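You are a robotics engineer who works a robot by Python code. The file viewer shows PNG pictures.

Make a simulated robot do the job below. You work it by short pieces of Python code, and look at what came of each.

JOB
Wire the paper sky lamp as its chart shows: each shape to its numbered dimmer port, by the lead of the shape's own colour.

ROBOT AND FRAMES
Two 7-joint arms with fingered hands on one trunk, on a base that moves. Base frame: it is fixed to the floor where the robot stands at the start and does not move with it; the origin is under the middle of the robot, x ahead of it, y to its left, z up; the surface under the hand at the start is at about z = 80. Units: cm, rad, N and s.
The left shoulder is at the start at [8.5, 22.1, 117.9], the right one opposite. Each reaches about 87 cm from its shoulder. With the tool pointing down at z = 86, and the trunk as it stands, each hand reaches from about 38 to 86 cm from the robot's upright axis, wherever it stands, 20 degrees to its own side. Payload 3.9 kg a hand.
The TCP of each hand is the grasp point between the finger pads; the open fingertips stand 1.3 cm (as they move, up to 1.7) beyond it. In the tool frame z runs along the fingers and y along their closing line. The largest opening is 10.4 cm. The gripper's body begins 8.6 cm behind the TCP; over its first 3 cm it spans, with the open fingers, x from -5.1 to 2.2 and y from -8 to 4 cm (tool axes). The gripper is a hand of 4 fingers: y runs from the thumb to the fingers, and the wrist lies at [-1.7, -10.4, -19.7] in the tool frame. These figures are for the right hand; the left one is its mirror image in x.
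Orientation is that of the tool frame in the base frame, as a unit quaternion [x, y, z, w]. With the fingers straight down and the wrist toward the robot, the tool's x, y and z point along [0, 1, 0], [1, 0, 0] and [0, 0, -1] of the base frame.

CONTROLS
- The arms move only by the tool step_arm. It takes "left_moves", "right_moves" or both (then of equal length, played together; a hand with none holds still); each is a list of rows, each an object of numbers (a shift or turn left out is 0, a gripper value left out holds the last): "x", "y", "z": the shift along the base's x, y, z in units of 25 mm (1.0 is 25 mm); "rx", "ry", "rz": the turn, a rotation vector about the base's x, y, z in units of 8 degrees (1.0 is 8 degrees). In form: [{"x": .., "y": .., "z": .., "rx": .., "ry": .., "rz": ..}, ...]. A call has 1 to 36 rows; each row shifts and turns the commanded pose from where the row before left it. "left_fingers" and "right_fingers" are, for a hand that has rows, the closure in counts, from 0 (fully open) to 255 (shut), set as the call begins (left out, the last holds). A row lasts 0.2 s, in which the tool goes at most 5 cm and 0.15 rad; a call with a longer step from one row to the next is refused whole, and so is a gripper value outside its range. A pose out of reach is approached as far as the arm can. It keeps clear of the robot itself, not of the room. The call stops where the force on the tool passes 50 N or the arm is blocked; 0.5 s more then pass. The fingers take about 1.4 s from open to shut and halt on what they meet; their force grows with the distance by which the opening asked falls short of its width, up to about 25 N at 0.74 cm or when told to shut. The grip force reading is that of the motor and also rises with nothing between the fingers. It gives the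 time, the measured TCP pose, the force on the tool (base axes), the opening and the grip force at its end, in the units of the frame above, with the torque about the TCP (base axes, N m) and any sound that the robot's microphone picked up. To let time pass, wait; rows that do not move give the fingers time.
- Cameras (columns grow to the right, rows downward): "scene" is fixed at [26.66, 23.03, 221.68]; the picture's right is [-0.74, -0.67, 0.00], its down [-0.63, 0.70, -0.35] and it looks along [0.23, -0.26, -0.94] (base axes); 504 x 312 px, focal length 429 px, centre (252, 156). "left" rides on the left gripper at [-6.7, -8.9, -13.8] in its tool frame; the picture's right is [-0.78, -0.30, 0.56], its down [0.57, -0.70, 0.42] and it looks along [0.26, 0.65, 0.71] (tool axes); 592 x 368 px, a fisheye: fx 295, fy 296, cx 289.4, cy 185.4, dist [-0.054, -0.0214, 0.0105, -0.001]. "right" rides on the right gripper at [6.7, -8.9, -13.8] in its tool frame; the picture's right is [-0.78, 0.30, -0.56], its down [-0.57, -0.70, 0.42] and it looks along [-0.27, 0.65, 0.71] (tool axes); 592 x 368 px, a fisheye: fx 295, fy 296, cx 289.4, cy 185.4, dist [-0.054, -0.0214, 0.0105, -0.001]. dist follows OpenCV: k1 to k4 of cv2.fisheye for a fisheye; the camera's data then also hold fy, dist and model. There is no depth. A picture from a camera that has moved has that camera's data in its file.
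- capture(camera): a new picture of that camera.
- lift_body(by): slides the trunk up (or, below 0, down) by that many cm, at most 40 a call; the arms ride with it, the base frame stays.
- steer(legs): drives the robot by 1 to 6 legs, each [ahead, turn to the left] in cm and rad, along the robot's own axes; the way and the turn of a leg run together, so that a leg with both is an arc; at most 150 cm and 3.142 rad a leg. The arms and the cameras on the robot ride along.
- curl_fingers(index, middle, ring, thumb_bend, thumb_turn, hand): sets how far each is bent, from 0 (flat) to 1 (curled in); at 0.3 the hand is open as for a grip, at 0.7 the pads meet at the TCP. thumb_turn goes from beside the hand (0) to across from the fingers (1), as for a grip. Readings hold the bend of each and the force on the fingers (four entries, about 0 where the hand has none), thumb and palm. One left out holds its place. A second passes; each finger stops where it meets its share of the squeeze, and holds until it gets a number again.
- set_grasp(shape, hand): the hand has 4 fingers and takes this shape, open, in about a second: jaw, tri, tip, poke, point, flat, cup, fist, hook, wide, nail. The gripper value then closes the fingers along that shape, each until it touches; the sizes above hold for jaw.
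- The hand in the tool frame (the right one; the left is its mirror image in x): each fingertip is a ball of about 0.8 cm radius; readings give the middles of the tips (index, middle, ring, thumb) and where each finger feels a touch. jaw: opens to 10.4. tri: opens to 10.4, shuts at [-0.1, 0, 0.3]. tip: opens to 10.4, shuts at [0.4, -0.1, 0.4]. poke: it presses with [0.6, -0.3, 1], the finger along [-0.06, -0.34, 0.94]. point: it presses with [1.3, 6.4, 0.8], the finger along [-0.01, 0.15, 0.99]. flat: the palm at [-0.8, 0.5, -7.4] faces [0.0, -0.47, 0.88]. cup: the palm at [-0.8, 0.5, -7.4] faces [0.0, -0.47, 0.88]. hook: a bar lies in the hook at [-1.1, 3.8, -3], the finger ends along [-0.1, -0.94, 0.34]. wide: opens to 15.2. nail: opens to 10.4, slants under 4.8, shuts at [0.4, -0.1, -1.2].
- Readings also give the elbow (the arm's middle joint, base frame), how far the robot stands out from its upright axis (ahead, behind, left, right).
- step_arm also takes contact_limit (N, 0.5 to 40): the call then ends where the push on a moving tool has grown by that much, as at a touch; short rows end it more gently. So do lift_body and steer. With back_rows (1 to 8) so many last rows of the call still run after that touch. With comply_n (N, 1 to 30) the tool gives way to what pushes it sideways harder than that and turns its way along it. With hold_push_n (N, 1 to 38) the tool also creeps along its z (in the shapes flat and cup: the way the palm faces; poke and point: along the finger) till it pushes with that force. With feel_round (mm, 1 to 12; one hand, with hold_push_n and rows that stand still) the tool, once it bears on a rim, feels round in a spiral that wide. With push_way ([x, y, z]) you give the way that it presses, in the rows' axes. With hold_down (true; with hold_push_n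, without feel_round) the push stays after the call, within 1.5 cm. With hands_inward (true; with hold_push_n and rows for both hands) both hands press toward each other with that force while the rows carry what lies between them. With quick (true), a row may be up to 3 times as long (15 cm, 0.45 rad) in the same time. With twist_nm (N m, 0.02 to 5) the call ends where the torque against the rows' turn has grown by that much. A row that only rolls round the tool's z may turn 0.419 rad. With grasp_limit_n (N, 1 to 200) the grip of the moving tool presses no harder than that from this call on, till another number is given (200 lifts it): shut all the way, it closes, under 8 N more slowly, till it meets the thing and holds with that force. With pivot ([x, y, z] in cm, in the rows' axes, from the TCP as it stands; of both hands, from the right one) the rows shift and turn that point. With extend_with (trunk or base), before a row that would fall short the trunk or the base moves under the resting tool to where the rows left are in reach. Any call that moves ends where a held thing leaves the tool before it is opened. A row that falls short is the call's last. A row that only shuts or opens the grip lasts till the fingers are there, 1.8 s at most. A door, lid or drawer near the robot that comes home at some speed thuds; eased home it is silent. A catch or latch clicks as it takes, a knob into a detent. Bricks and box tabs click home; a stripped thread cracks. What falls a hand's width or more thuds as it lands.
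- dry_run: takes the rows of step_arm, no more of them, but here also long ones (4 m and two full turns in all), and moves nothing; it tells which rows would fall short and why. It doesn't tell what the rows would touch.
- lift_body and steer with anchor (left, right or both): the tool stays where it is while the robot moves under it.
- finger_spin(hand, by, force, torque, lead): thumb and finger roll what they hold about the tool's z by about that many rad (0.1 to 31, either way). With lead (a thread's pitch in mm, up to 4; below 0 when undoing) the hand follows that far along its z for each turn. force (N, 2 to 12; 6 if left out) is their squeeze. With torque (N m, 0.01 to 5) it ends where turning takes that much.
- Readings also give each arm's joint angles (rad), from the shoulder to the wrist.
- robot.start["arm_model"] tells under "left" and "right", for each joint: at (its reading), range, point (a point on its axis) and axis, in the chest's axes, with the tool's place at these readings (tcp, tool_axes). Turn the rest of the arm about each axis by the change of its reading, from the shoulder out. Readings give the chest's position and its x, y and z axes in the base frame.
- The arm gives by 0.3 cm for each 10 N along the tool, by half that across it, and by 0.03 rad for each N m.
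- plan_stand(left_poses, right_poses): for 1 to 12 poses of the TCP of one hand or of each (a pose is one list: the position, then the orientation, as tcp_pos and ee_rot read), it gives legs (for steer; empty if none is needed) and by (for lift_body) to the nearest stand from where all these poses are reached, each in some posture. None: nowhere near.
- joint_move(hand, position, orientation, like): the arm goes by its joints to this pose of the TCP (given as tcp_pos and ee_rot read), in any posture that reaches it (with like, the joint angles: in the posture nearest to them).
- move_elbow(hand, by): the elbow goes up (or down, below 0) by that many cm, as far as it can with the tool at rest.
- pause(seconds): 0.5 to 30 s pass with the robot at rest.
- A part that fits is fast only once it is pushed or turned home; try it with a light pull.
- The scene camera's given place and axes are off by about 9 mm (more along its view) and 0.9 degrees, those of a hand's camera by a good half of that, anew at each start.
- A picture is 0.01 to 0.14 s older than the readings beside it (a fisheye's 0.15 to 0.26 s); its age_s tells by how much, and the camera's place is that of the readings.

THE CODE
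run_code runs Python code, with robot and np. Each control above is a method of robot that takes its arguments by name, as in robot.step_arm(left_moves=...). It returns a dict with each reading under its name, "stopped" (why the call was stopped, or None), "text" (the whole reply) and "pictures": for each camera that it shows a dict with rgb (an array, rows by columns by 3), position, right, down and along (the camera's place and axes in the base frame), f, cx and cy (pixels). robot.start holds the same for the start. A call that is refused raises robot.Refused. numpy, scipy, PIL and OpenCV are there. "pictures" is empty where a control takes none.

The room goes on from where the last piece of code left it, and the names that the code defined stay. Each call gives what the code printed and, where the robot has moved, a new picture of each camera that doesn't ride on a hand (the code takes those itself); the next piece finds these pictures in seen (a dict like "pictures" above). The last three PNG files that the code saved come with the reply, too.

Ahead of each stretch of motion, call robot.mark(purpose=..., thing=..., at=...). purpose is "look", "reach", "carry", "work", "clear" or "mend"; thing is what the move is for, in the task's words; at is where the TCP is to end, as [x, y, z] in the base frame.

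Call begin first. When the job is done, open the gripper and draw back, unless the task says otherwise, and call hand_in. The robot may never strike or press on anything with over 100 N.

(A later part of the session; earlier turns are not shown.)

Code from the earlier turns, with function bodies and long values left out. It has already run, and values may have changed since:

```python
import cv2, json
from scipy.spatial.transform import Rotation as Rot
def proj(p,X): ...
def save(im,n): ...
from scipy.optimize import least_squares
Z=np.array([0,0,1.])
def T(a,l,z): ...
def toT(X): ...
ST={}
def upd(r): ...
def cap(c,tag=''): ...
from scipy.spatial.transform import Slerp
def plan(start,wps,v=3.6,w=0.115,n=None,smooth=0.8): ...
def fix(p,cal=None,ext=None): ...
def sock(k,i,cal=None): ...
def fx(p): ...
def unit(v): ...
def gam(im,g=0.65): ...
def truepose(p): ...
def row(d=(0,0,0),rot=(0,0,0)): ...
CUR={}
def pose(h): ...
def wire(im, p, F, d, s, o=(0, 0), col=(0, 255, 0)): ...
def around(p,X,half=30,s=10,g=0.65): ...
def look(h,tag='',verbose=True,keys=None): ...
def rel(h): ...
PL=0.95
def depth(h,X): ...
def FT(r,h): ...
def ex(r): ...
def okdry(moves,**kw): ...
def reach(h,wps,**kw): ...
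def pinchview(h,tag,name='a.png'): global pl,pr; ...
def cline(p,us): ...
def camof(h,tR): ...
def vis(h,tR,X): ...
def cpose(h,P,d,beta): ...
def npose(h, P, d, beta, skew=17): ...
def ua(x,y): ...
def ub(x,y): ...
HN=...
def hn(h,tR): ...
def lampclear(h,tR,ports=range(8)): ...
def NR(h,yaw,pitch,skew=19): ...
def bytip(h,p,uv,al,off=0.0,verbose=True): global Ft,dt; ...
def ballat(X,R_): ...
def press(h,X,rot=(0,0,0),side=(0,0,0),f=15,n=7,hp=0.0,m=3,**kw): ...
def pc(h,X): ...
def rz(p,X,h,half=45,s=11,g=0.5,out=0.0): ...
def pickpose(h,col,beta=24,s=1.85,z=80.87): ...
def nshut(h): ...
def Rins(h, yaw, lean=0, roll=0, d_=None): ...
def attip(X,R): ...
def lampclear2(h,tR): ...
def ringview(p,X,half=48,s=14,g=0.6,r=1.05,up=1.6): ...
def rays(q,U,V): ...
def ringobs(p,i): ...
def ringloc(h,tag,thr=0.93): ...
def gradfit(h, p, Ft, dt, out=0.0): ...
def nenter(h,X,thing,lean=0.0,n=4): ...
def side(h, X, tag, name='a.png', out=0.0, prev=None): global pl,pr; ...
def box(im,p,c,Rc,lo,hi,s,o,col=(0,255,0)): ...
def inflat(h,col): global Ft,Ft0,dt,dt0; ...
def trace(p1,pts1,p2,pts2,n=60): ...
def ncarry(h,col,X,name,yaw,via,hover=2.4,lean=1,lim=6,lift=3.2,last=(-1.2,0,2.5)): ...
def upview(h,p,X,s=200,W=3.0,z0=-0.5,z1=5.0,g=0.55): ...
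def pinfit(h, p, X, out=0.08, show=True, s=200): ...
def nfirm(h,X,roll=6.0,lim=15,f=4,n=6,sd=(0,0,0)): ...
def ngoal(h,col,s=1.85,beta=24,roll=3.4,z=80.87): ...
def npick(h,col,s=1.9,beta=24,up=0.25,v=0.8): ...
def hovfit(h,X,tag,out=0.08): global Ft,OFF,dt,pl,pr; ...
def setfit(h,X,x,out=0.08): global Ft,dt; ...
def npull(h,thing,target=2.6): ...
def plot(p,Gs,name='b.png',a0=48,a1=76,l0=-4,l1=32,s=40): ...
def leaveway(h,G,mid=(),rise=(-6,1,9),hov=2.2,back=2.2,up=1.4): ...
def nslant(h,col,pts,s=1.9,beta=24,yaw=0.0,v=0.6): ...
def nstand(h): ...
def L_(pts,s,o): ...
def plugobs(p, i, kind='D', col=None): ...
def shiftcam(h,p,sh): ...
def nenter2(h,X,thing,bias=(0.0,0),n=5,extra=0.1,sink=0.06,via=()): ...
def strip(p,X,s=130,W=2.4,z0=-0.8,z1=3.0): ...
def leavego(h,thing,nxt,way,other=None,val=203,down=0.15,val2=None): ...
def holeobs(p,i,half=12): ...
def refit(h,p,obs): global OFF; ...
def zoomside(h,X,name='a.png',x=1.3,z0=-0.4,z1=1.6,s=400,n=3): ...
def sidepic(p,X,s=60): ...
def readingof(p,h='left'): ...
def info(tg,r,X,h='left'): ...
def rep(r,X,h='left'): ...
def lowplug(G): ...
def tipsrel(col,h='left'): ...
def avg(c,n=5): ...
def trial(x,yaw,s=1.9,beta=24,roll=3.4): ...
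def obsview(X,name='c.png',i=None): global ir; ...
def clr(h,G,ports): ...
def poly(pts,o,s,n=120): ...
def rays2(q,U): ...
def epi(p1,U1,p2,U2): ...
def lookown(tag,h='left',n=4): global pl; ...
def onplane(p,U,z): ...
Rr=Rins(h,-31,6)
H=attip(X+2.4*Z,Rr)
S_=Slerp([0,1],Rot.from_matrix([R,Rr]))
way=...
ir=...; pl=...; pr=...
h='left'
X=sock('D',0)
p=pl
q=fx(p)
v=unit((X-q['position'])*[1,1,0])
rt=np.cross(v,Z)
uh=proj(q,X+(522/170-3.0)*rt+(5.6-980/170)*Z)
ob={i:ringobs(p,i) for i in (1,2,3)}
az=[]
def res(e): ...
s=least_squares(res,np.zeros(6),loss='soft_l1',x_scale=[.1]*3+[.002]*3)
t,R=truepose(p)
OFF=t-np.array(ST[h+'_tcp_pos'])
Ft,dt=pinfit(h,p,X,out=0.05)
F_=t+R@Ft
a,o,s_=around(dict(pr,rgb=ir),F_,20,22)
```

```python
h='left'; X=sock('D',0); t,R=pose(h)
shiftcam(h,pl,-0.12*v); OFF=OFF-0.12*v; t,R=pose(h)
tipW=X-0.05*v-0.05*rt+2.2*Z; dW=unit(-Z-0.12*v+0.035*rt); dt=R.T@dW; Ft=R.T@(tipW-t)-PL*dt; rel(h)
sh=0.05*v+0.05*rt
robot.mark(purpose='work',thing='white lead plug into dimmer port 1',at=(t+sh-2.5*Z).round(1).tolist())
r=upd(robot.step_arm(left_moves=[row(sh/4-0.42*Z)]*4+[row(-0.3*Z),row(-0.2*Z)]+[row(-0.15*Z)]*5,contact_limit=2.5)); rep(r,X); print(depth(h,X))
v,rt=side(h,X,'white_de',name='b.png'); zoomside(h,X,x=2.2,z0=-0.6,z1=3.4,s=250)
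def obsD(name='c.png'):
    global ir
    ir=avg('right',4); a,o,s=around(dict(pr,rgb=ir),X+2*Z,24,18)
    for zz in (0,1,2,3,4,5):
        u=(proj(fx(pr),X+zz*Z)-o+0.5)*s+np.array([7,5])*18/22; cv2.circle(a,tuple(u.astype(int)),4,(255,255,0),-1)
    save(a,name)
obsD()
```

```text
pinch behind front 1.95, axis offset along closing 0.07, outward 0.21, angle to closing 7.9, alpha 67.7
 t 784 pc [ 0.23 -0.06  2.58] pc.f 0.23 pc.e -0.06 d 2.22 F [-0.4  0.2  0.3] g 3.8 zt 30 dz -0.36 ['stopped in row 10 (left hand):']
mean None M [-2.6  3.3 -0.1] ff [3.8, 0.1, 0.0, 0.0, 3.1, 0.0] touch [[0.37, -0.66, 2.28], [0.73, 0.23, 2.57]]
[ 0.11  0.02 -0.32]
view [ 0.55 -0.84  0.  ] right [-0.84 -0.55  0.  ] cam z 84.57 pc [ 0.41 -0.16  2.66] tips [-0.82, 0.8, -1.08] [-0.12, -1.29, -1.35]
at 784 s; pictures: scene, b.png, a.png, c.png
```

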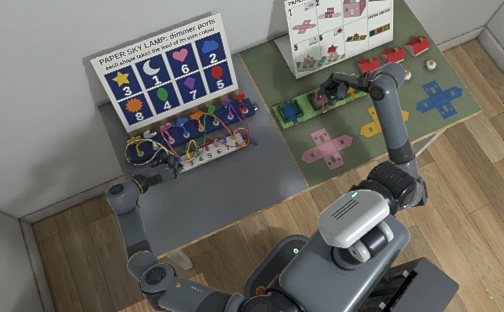

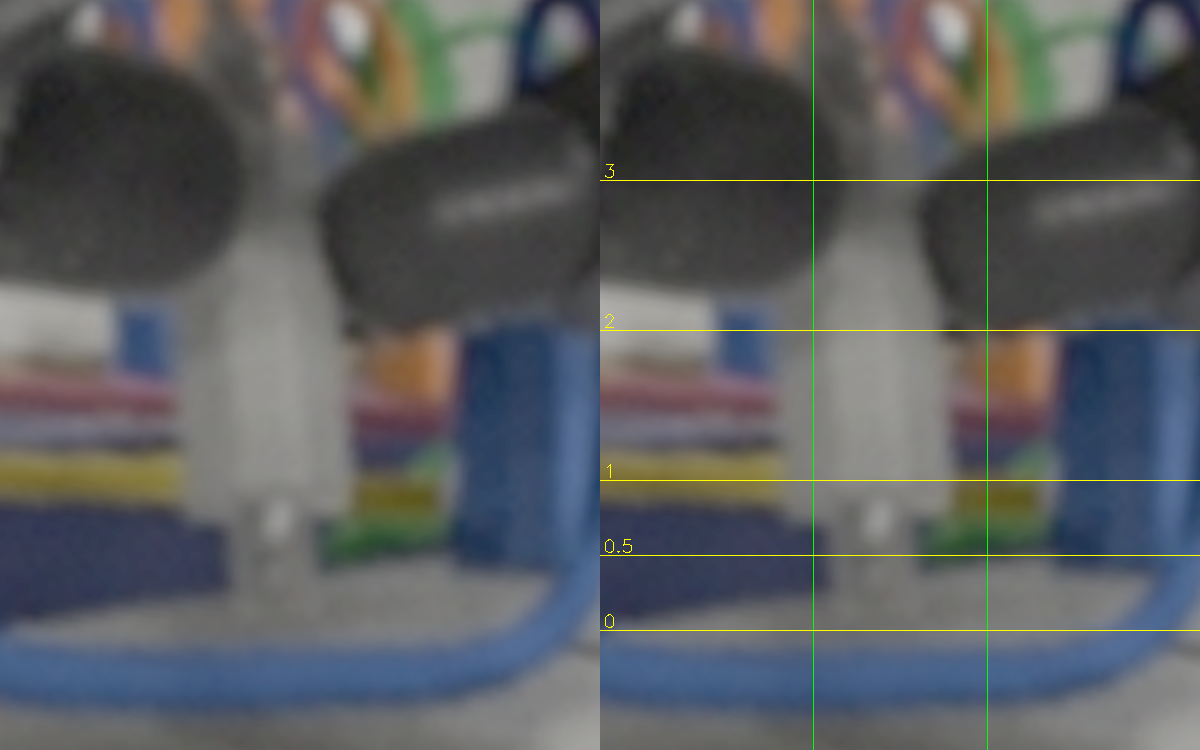

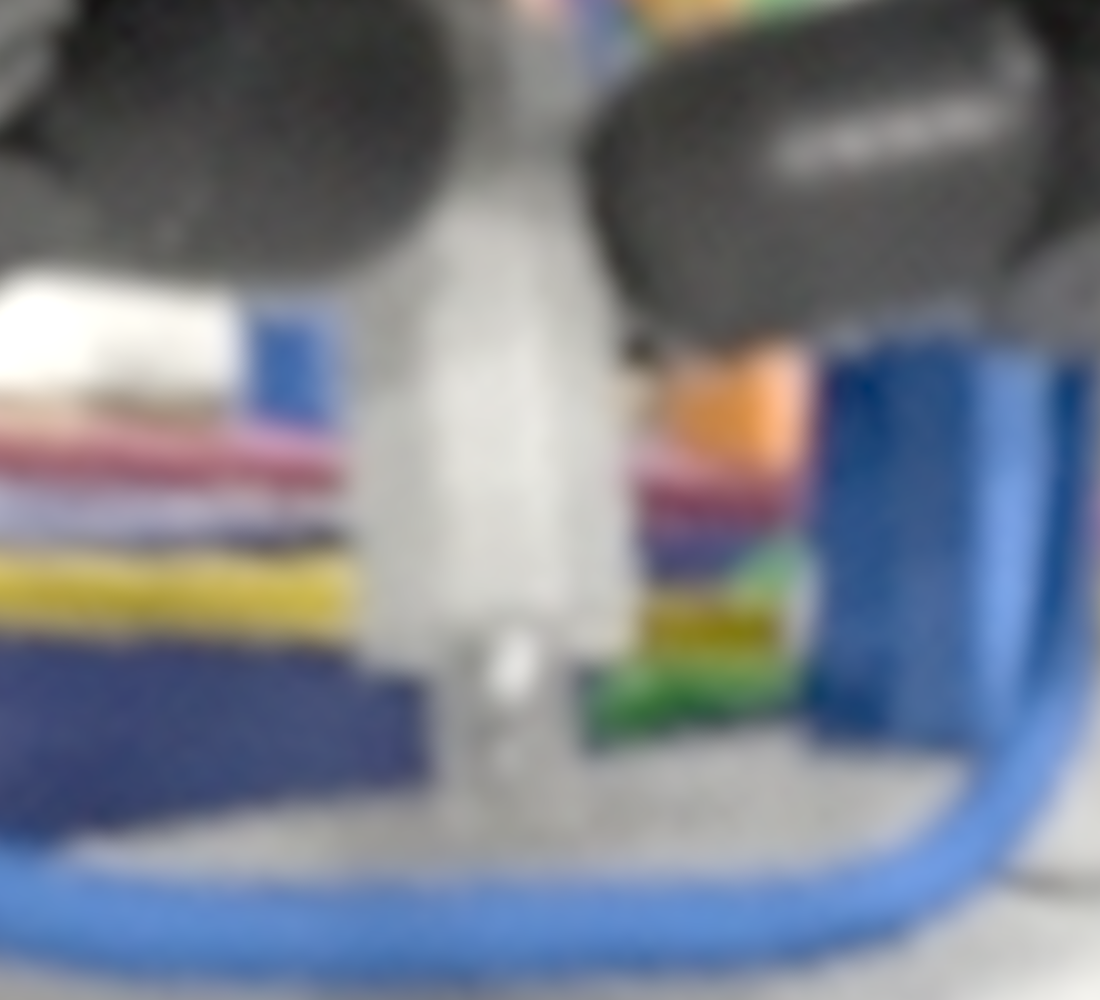

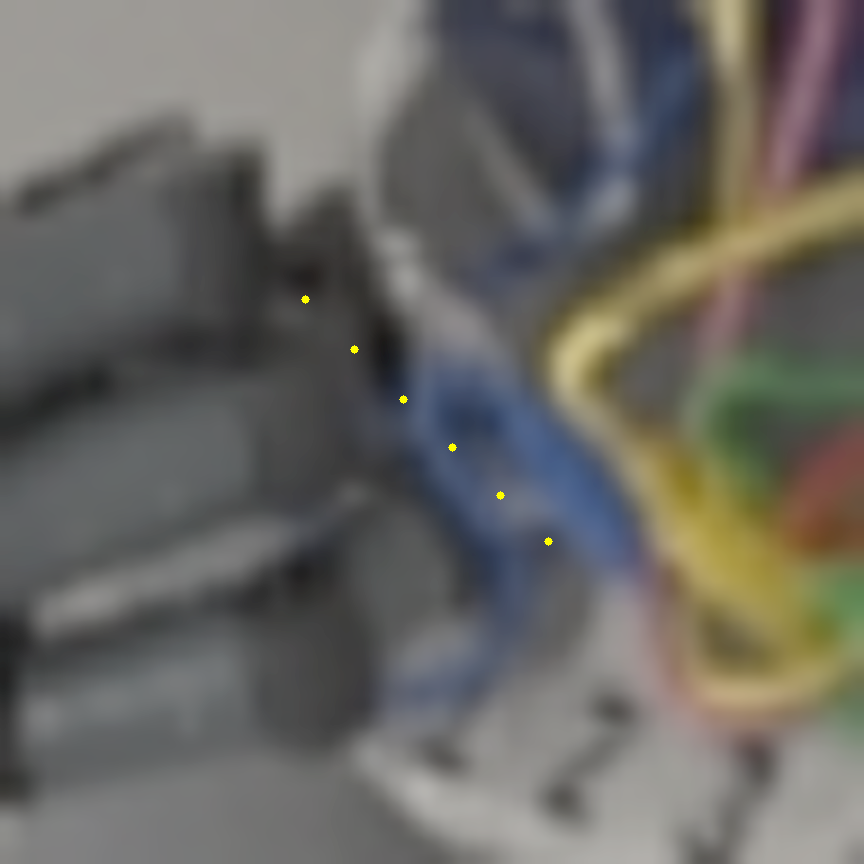

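```python
h='left'; X=sock('D',0); t,R=pose(h)
robot.mark(purpose='work',thing='white lead plug into dimmer port 1',at=(t-0.58*v-0.15*Z).round(1).tolist())
r=upd(robot.step_arm(left_moves=[row(-0.1*Z)]+[row((-0.58*v+0.04*rt)/6)]*6+[row()]*2,hold_push_n=2.6,push_way=[0,0,-1],left_fingers=255,grasp_limit_n=4.5)); rep(r,X)
v,rt=side(h,X,'white_df',name='b.png'); zoomside(h,X,x=2.2,z0=-0.6,z1=3.4,s=250); obsD()
```

```text
t 786 pc [-0.26  0.43  2.48] pc.f -0.44 pc.e -0.23 d 2.24 F [ 0.7 -2.4  2.7] g 6.3 zt 30 dz -0.43 []
mean [-0.5 -1.6  2.7] M [-1.4  5.8  1.5] ff [6.3, 0.0, 0.0, 0.0, 4.3, 0.0] touch [[-0.21, -0.37, 1.79], [0.23, 0.72, 2.62]]
view [ 0.56 -0.83  0.  ] right [-0.83 -0.56  0.  ] cam z 84.43 pc [-0.08  0.32  2.55] tips [-0.82, 0.8, -1.08] [-0.02, -1.28, -1.32]
at 786 s; pictures: scene, b.png, a.png, c.png
```

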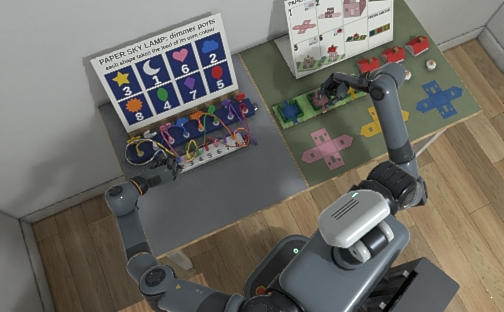

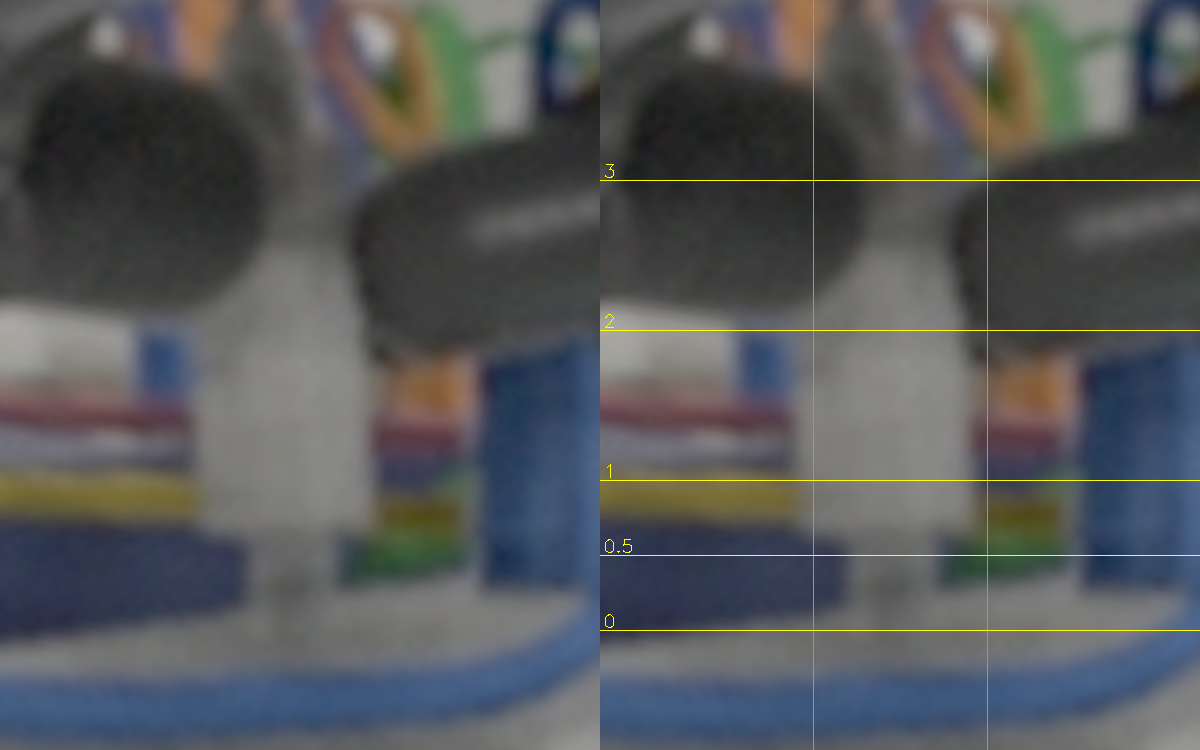

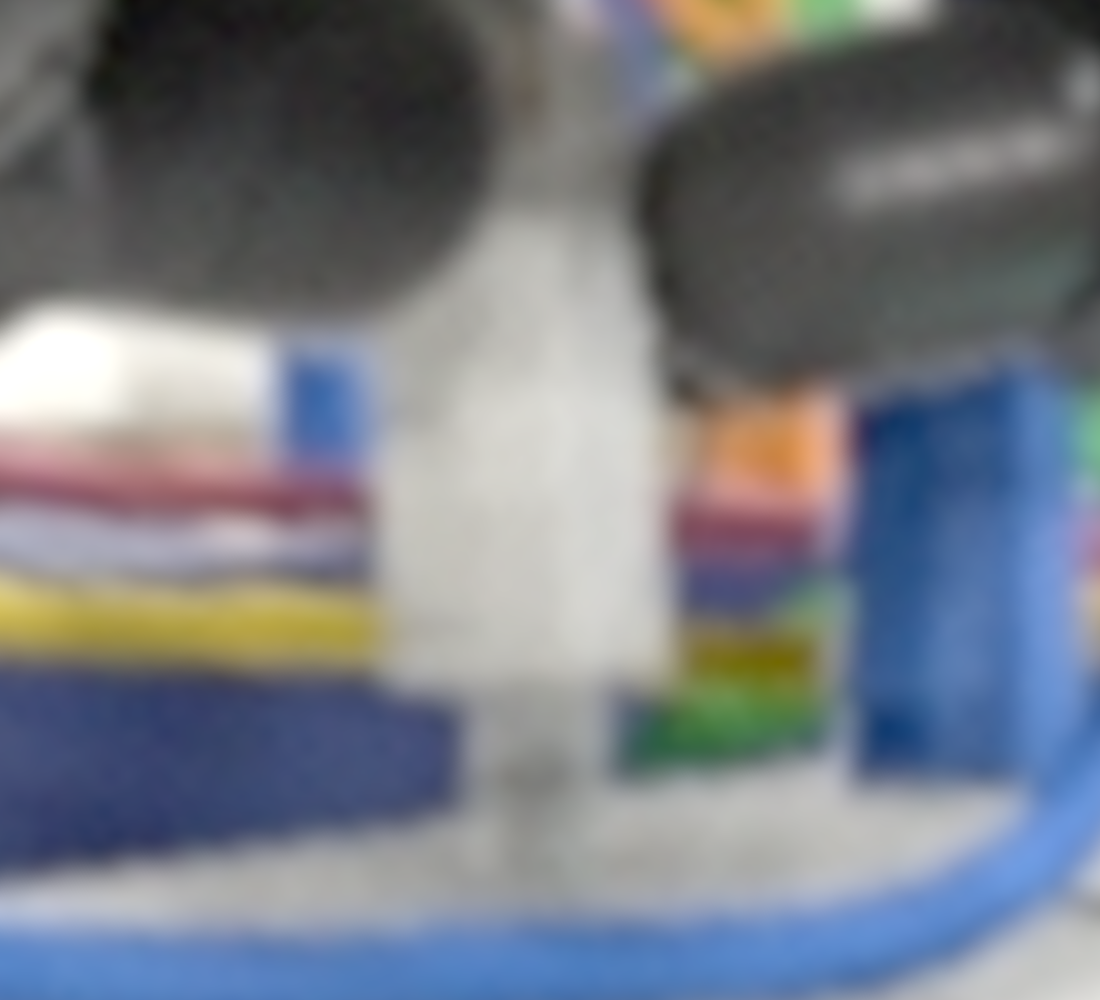

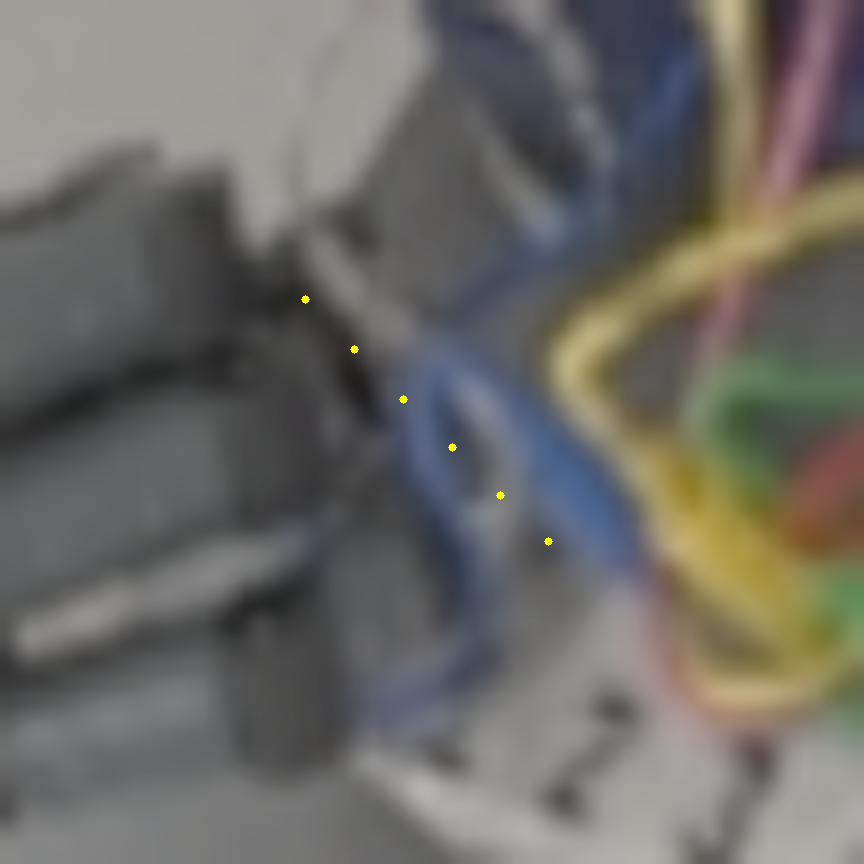

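```python
v,rt=side(h,X,'w1x',name='b.png'); zoomside(h,X,x=2.2,z0=-0.6,z1=3.4,s=250); obsD()
print(toT(v),toT(rt)); print(ST['left_gripper_width'],ST['left_finger forces'],ST['left_wrist_force'])
```

```text
view [ 0.56 -0.83  0.  ] right [-0.83 -0.56  0.  ] cam z 84.43 pc [-0.08  0.32  2.55] tips [-0.82, 0.8, -1.08] [-0.02, -1.28, -1.32]
[ 0.55584983 -0.83128272  0.        ] [-0.83128272 -0.55584983  0.        ]
0.33 [6.3, 0.0, 0.0, 0.0, 4.3, 0.0] [-0.3, -2.5, 2.7]
at 786 s; pictures: b.png, a.png, c.png
```

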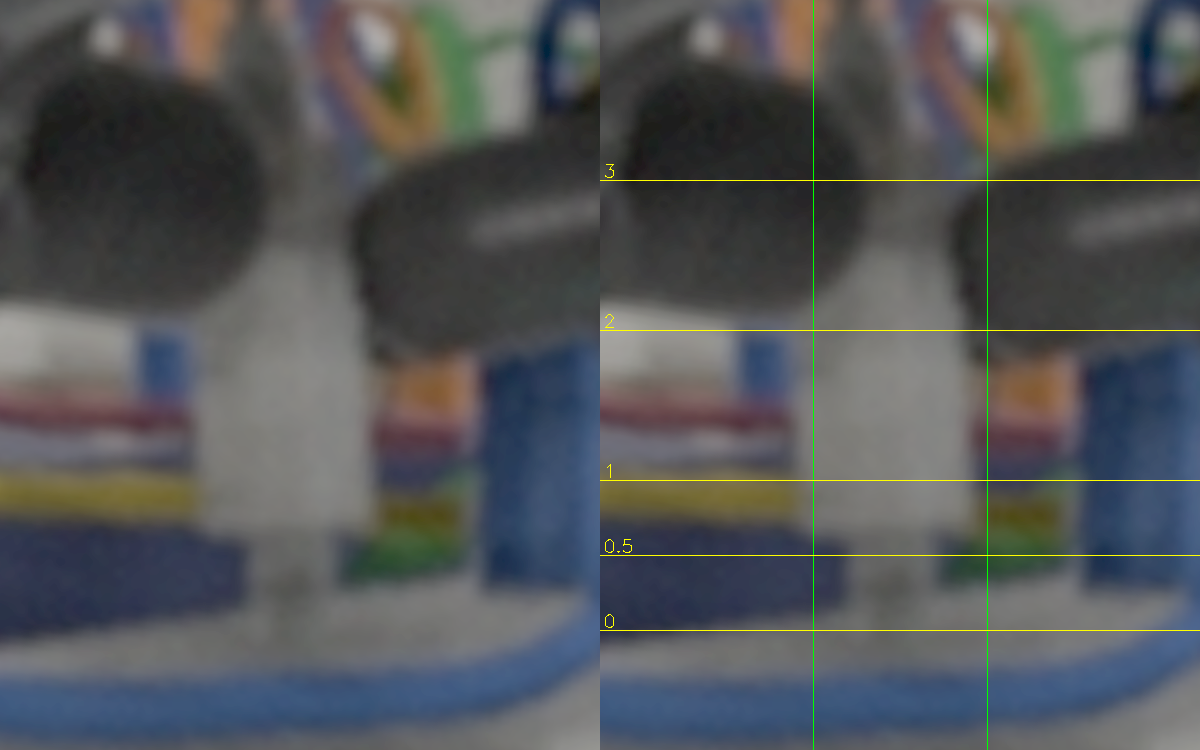

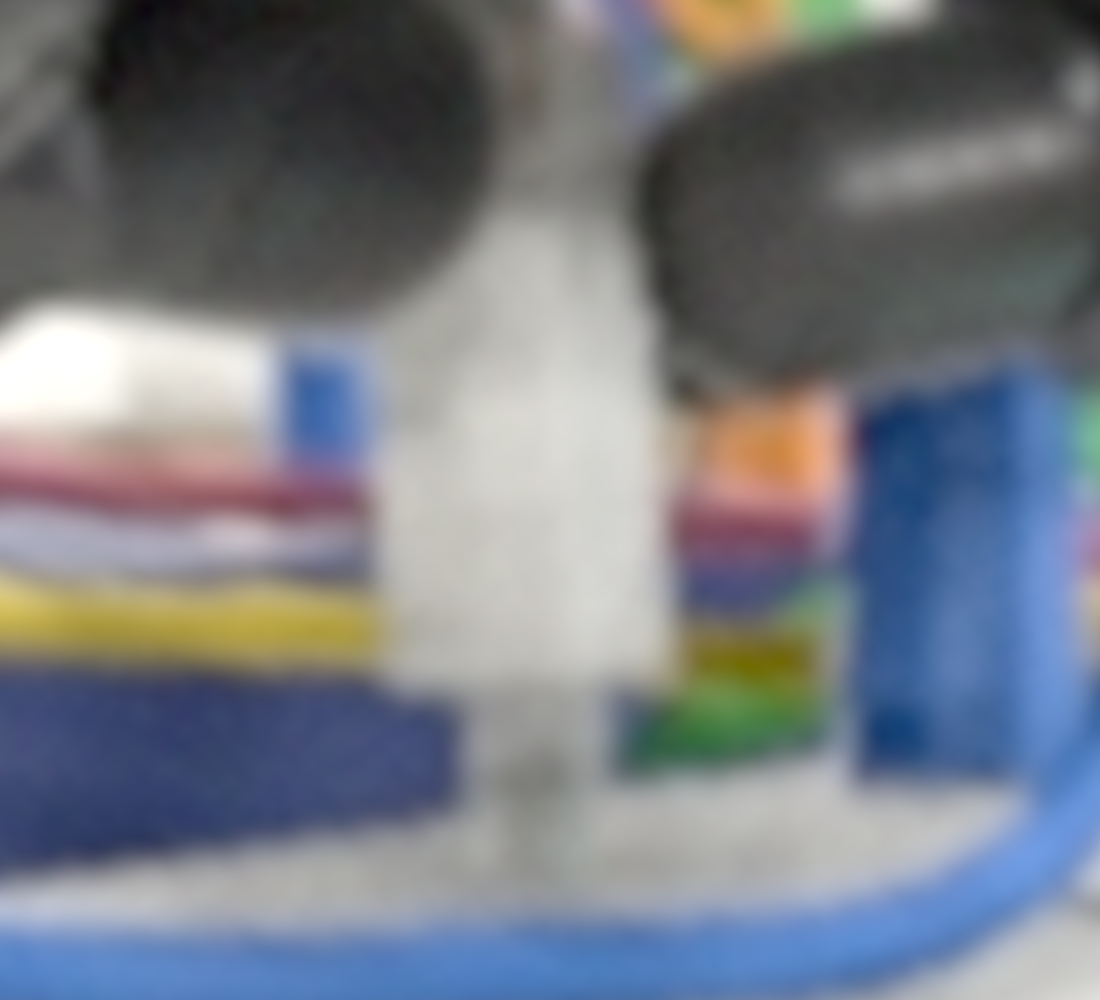

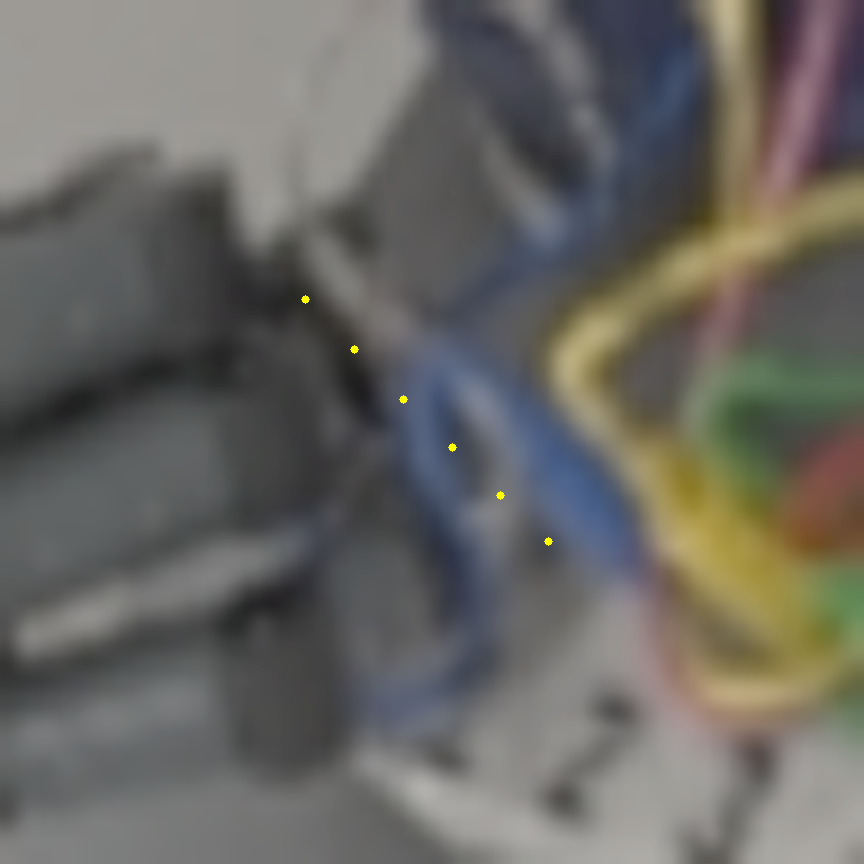

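```python
t,R=pose(h)
robot.mark(purpose='work',thing='white lead plug into dimmer port 1',at=(t-0.9*Z).round(1).tolist())
r=press(h,X,rot=np.cross(Z,-rt)*1.2+np.cross(Z,-v)*1.0,side=0.0*v,f=10.5,hp=-0.2,n=8,m=5,left_fingers=255,grasp_limit_n=15)
rep(r,X); v,rt=side(h,X,'w1p',name='b.png'); zoomside(h,X,x=2.2,z0=-0.6,z1=3.4,s=250); obsD()
```

```text
press [-0.25  0.35 -0.99] F(T) [-0.9 -2.9  8.7] [-1.4 -3.1  9.7] [16.7, 0.0, 0.1, 0.0, 12.9, 0.0] []
 t 788 pc [-0.07  0.28  2.04] pc.f -0.22 pc.e -0.20 d 2.16 F [-1.4 -3.1  9.7] g 16.7 zt 29 dz -0.54 []
mean [-0.9 -2.9  8.7] M [-1.4 -2.7 -0.5] ff [16.7, 0.0, 0.1, 0.0, 12.9, 0.0] touch [[-0.0, -0.38, 1.6], [0.53, 0.47, 1.98]]
view [ 0.55 -0.84  0.  ] right [-0.84 -0.55  0.  ] cam z 83.46 pc [0.1  0.18 2.12] tips [-0.82, 0.8, -1.08] [0.15, -1.12, -1.32]
at 788 s; pictures: scene, b.png, a.png, c.png
```

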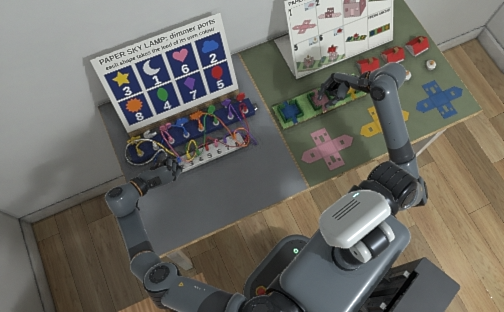

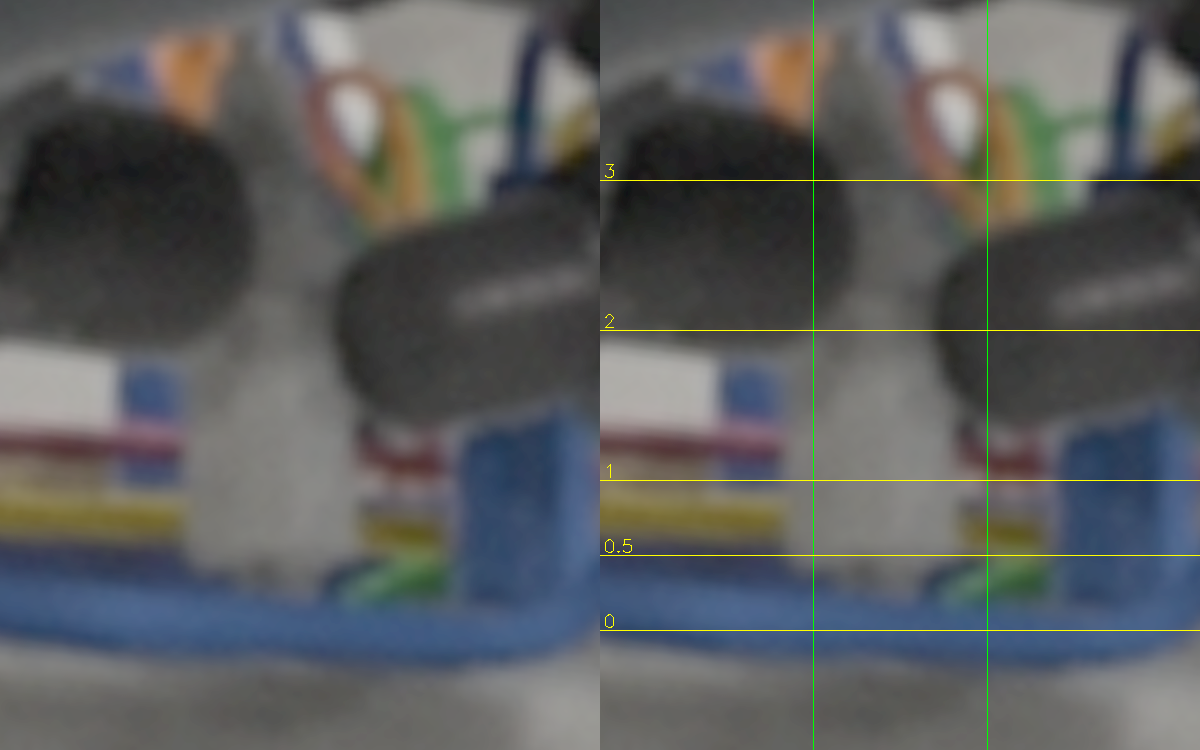

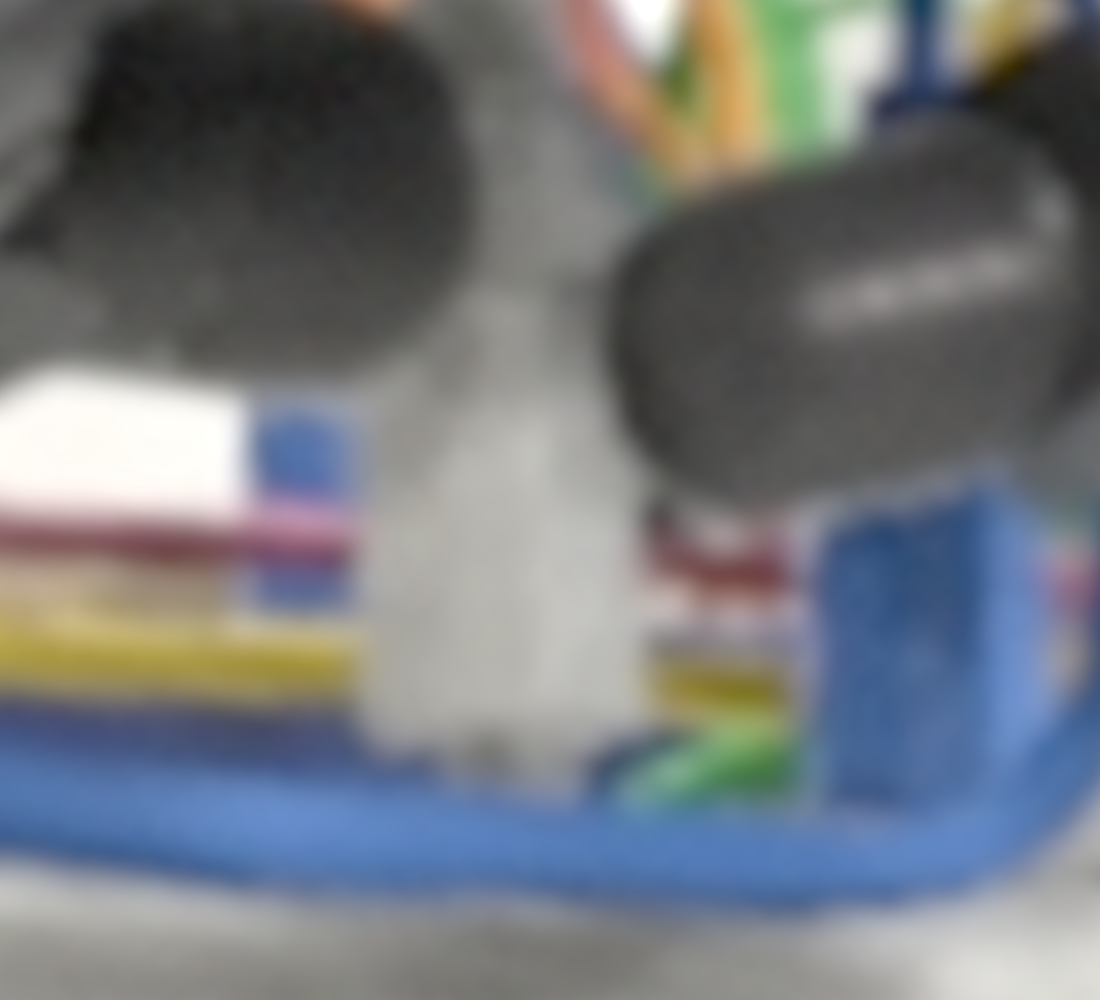

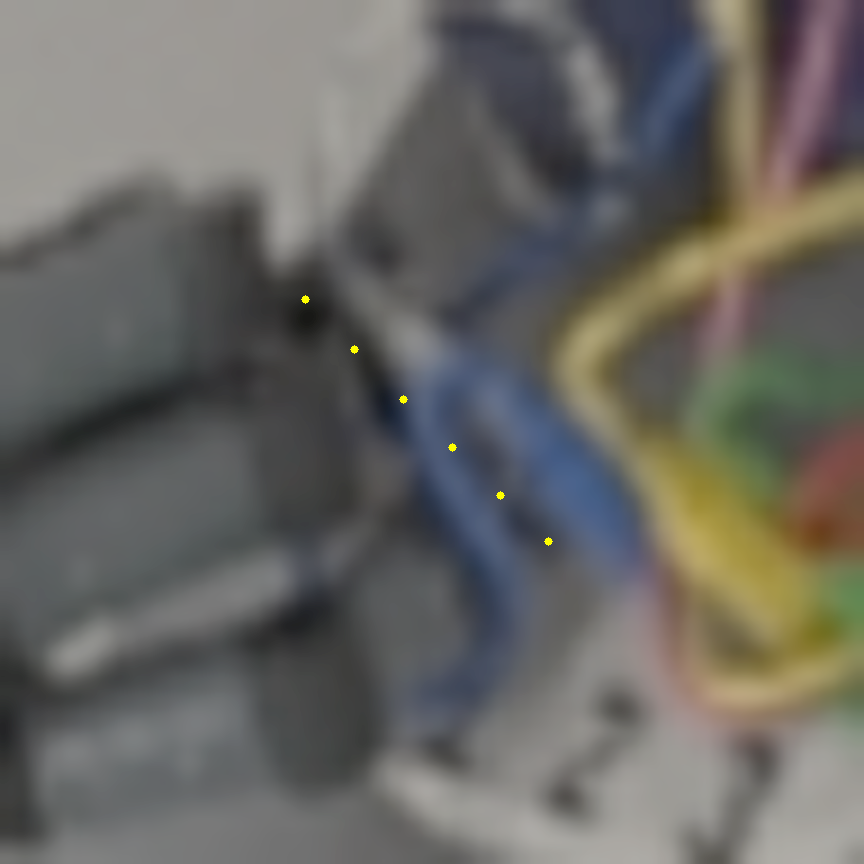

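```python
zoomside(h,X,x=1.3,z0=-0.3,z1=1.5,s=400,n=10)
im=avg('left',4); save(cv2.resize(gam(im.astype(np.uint8),0.6),None,fx=2,fy=2,interpolation=cv2.INTER_CUBIC),'b.png')
print(toT(fx(pl)['position']-X))
```

```text
[-9.25802041 14.05051394  1.0638183 ]
at 788 s; pictures: a.png, b.png
```

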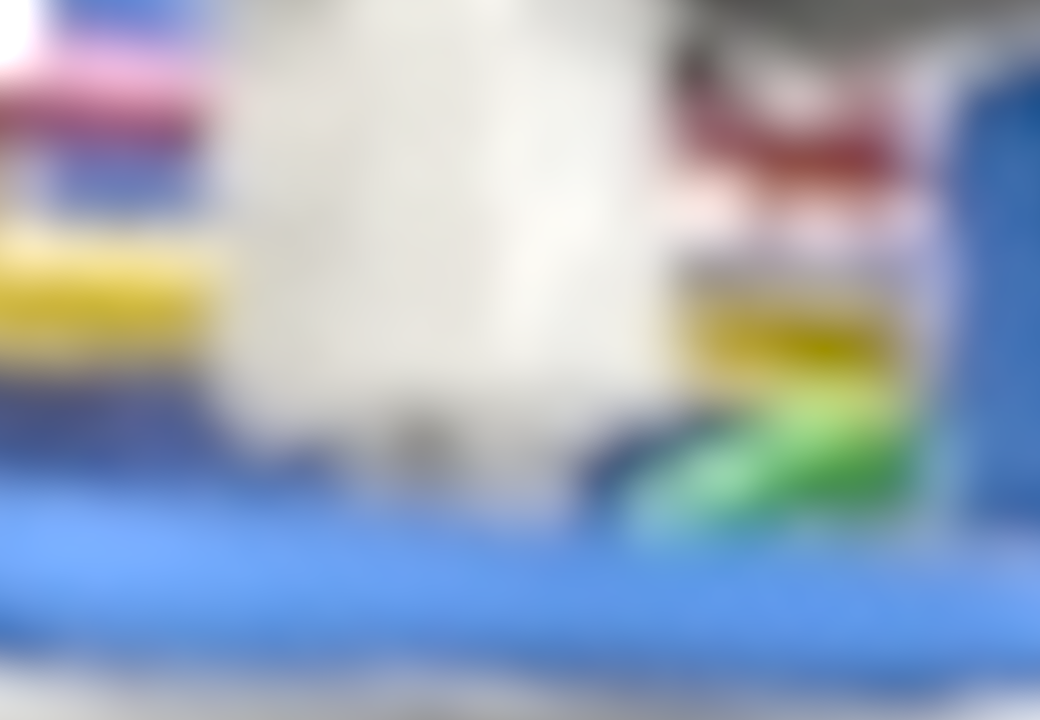

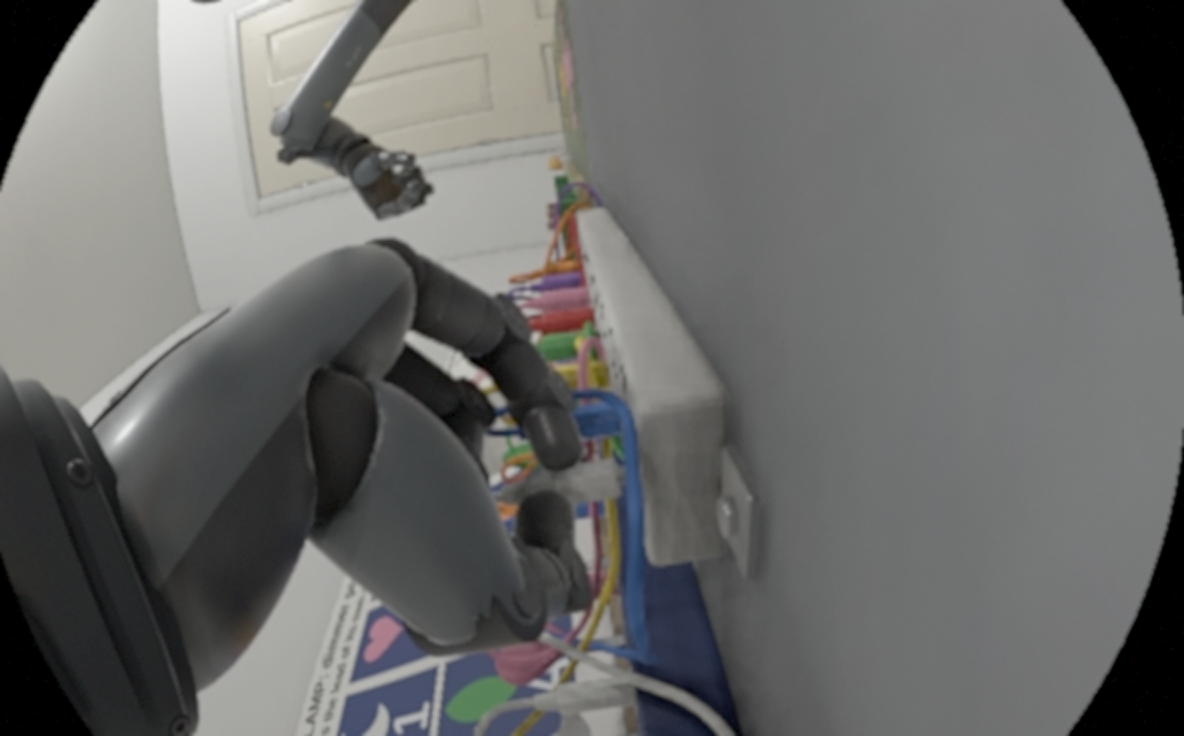

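```python
r=press(h,X,rot=np.cross(Z,-v)*0.5,side=0.08*rt+0.02*v,f=13,hp=-0.2,n=8,m=3)
rep(r,X); v,rt=side(h,X,'w1q',name='b.png'); zoomside(h,X,x=2.2,z0=-0.6,z1=3.4,s=250); obsD()
```

```text
press [-0.43  0.36 -1.55] F(T) [-0.1 -2.5  9.6] [ 0.2 -1.2  8.8] [15.9, 0.0, 0.0, 0.0, 13.7, 0.1] ['heard: snap']
 t 790 pc [-0.26  0.35  1.56] pc.f -0.41 pc.e -0.16 d 2.27 F [ 0.2 -1.2  8.8] g 15.9 zt 29 dz -0.69 ['heard: snap']
mean [-0.1 -2.5  9.6] M [-5.8 -0.2  0.2] ff [15.9, 0.0, 0.0, 0.0, 13.7, 0.1] touch [[-0.2, -0.46, 1.1], [0.41, 0.44, 1.49]]
view [ 0.56 -0.83  0.  ] right [-0.83 -0.56  0.  ] cam z 82.81 pc [-0.08  0.24  1.63] tips [-0.82, 0.8, -1.08] [0.28, -1.16, -1.43]
at 790 s; pictures: scene, b.png, a.png, c.png
```

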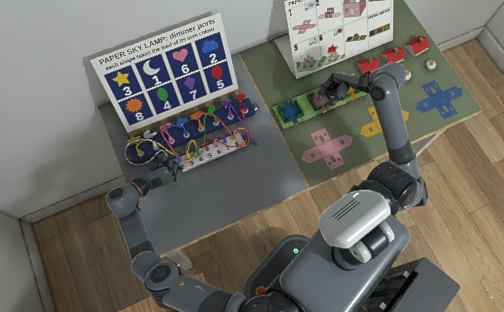

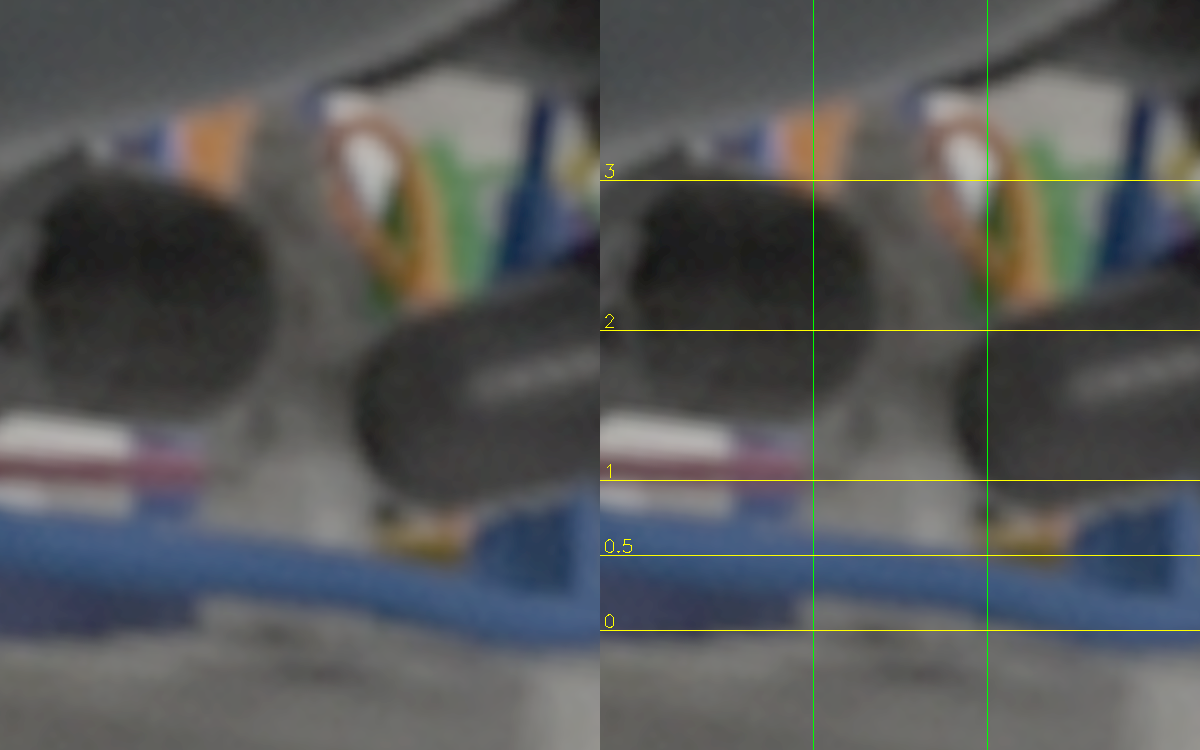

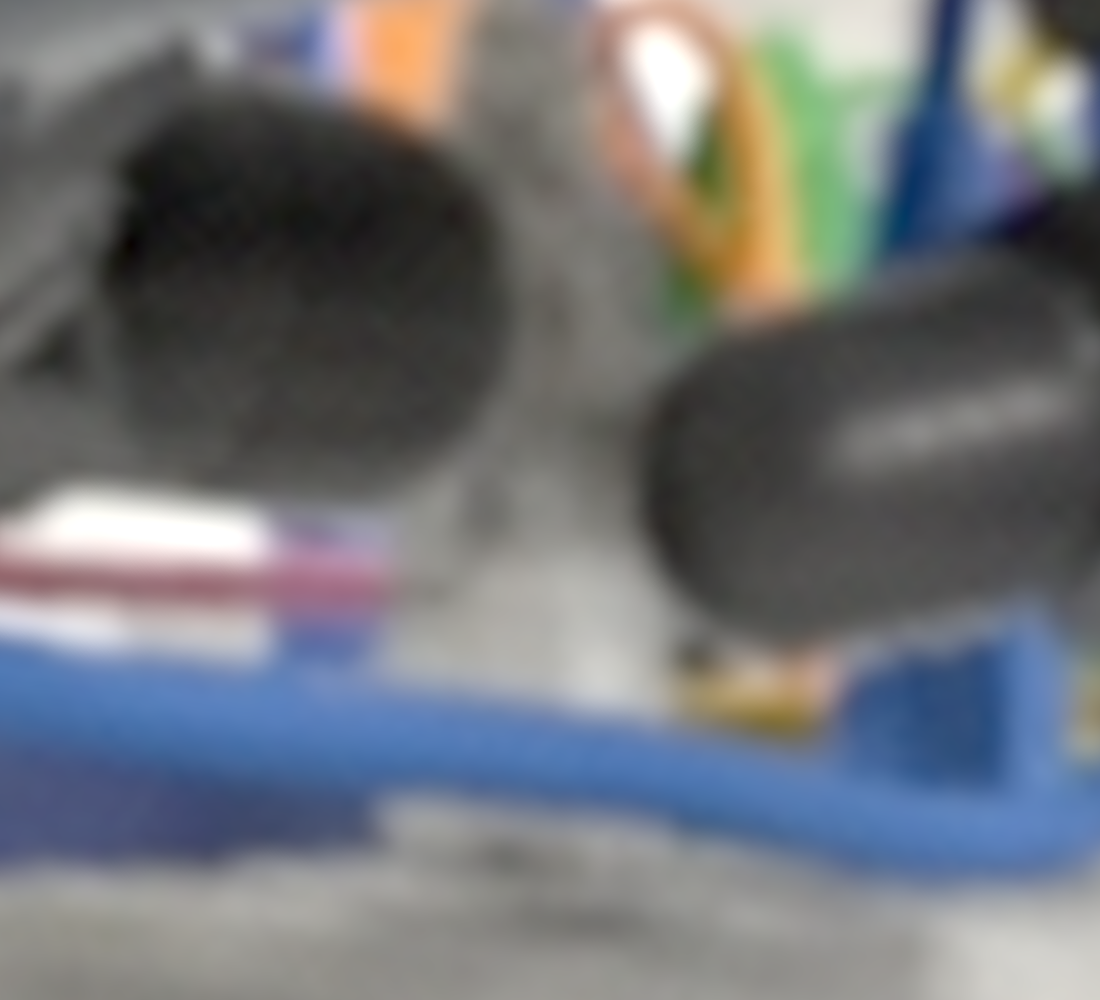

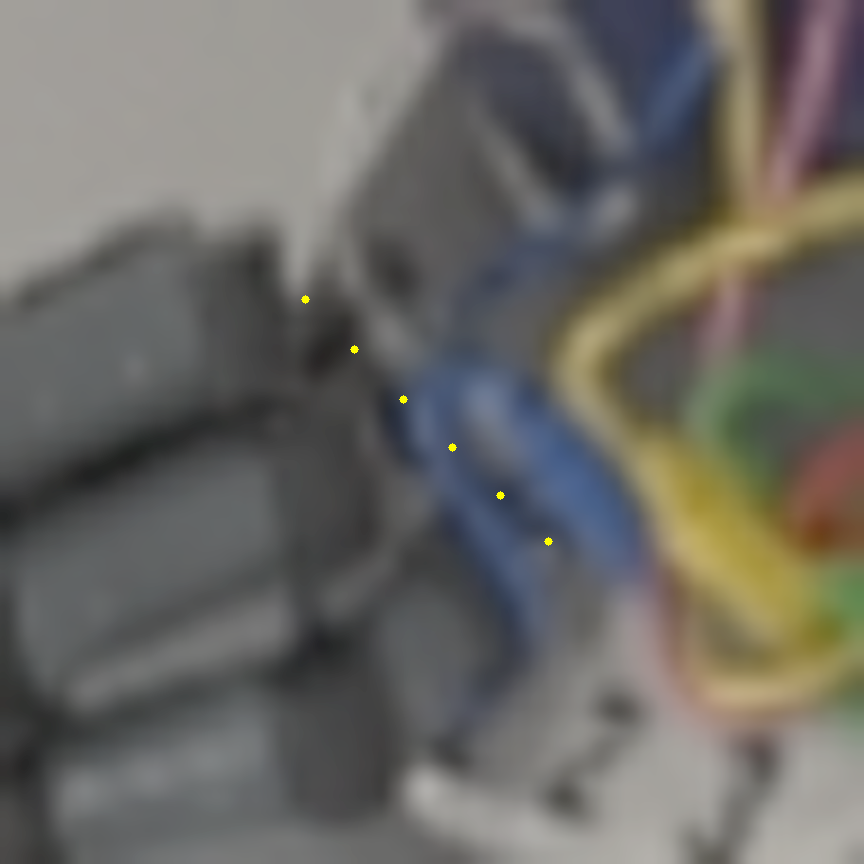

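```python
F=npull(h,'white lead plug in dimmer port 1')
v,rt=side(h,X,'w1r',name='b.png'); zoomside(h,X,x=2.2,z0=-0.6,z1=3.4,s=250); obsD(); print(F, pc(h,X))
```

```text
up 0.65 [-0.5 -2.4 -0.9] now [-1.2 -2.4 -1.3] z 83.67 []
up 0.75 [-0.7 -1.5 -3.7] now [-0.2 -1.5 -4.4] z 83.76 []
view [ 0.56 -0.83  0.  ] right [-0.83 -0.56  0.  ] cam z 83.05 pc [-0.03  0.2   1.75] tips [-0.82, 0.8, -1.08] [0.23, -1.08, -1.32]
-3.74 [-0.03  0.2   1.75]
at 792 s; pictures: scene, b.png, a.png, c.png
```

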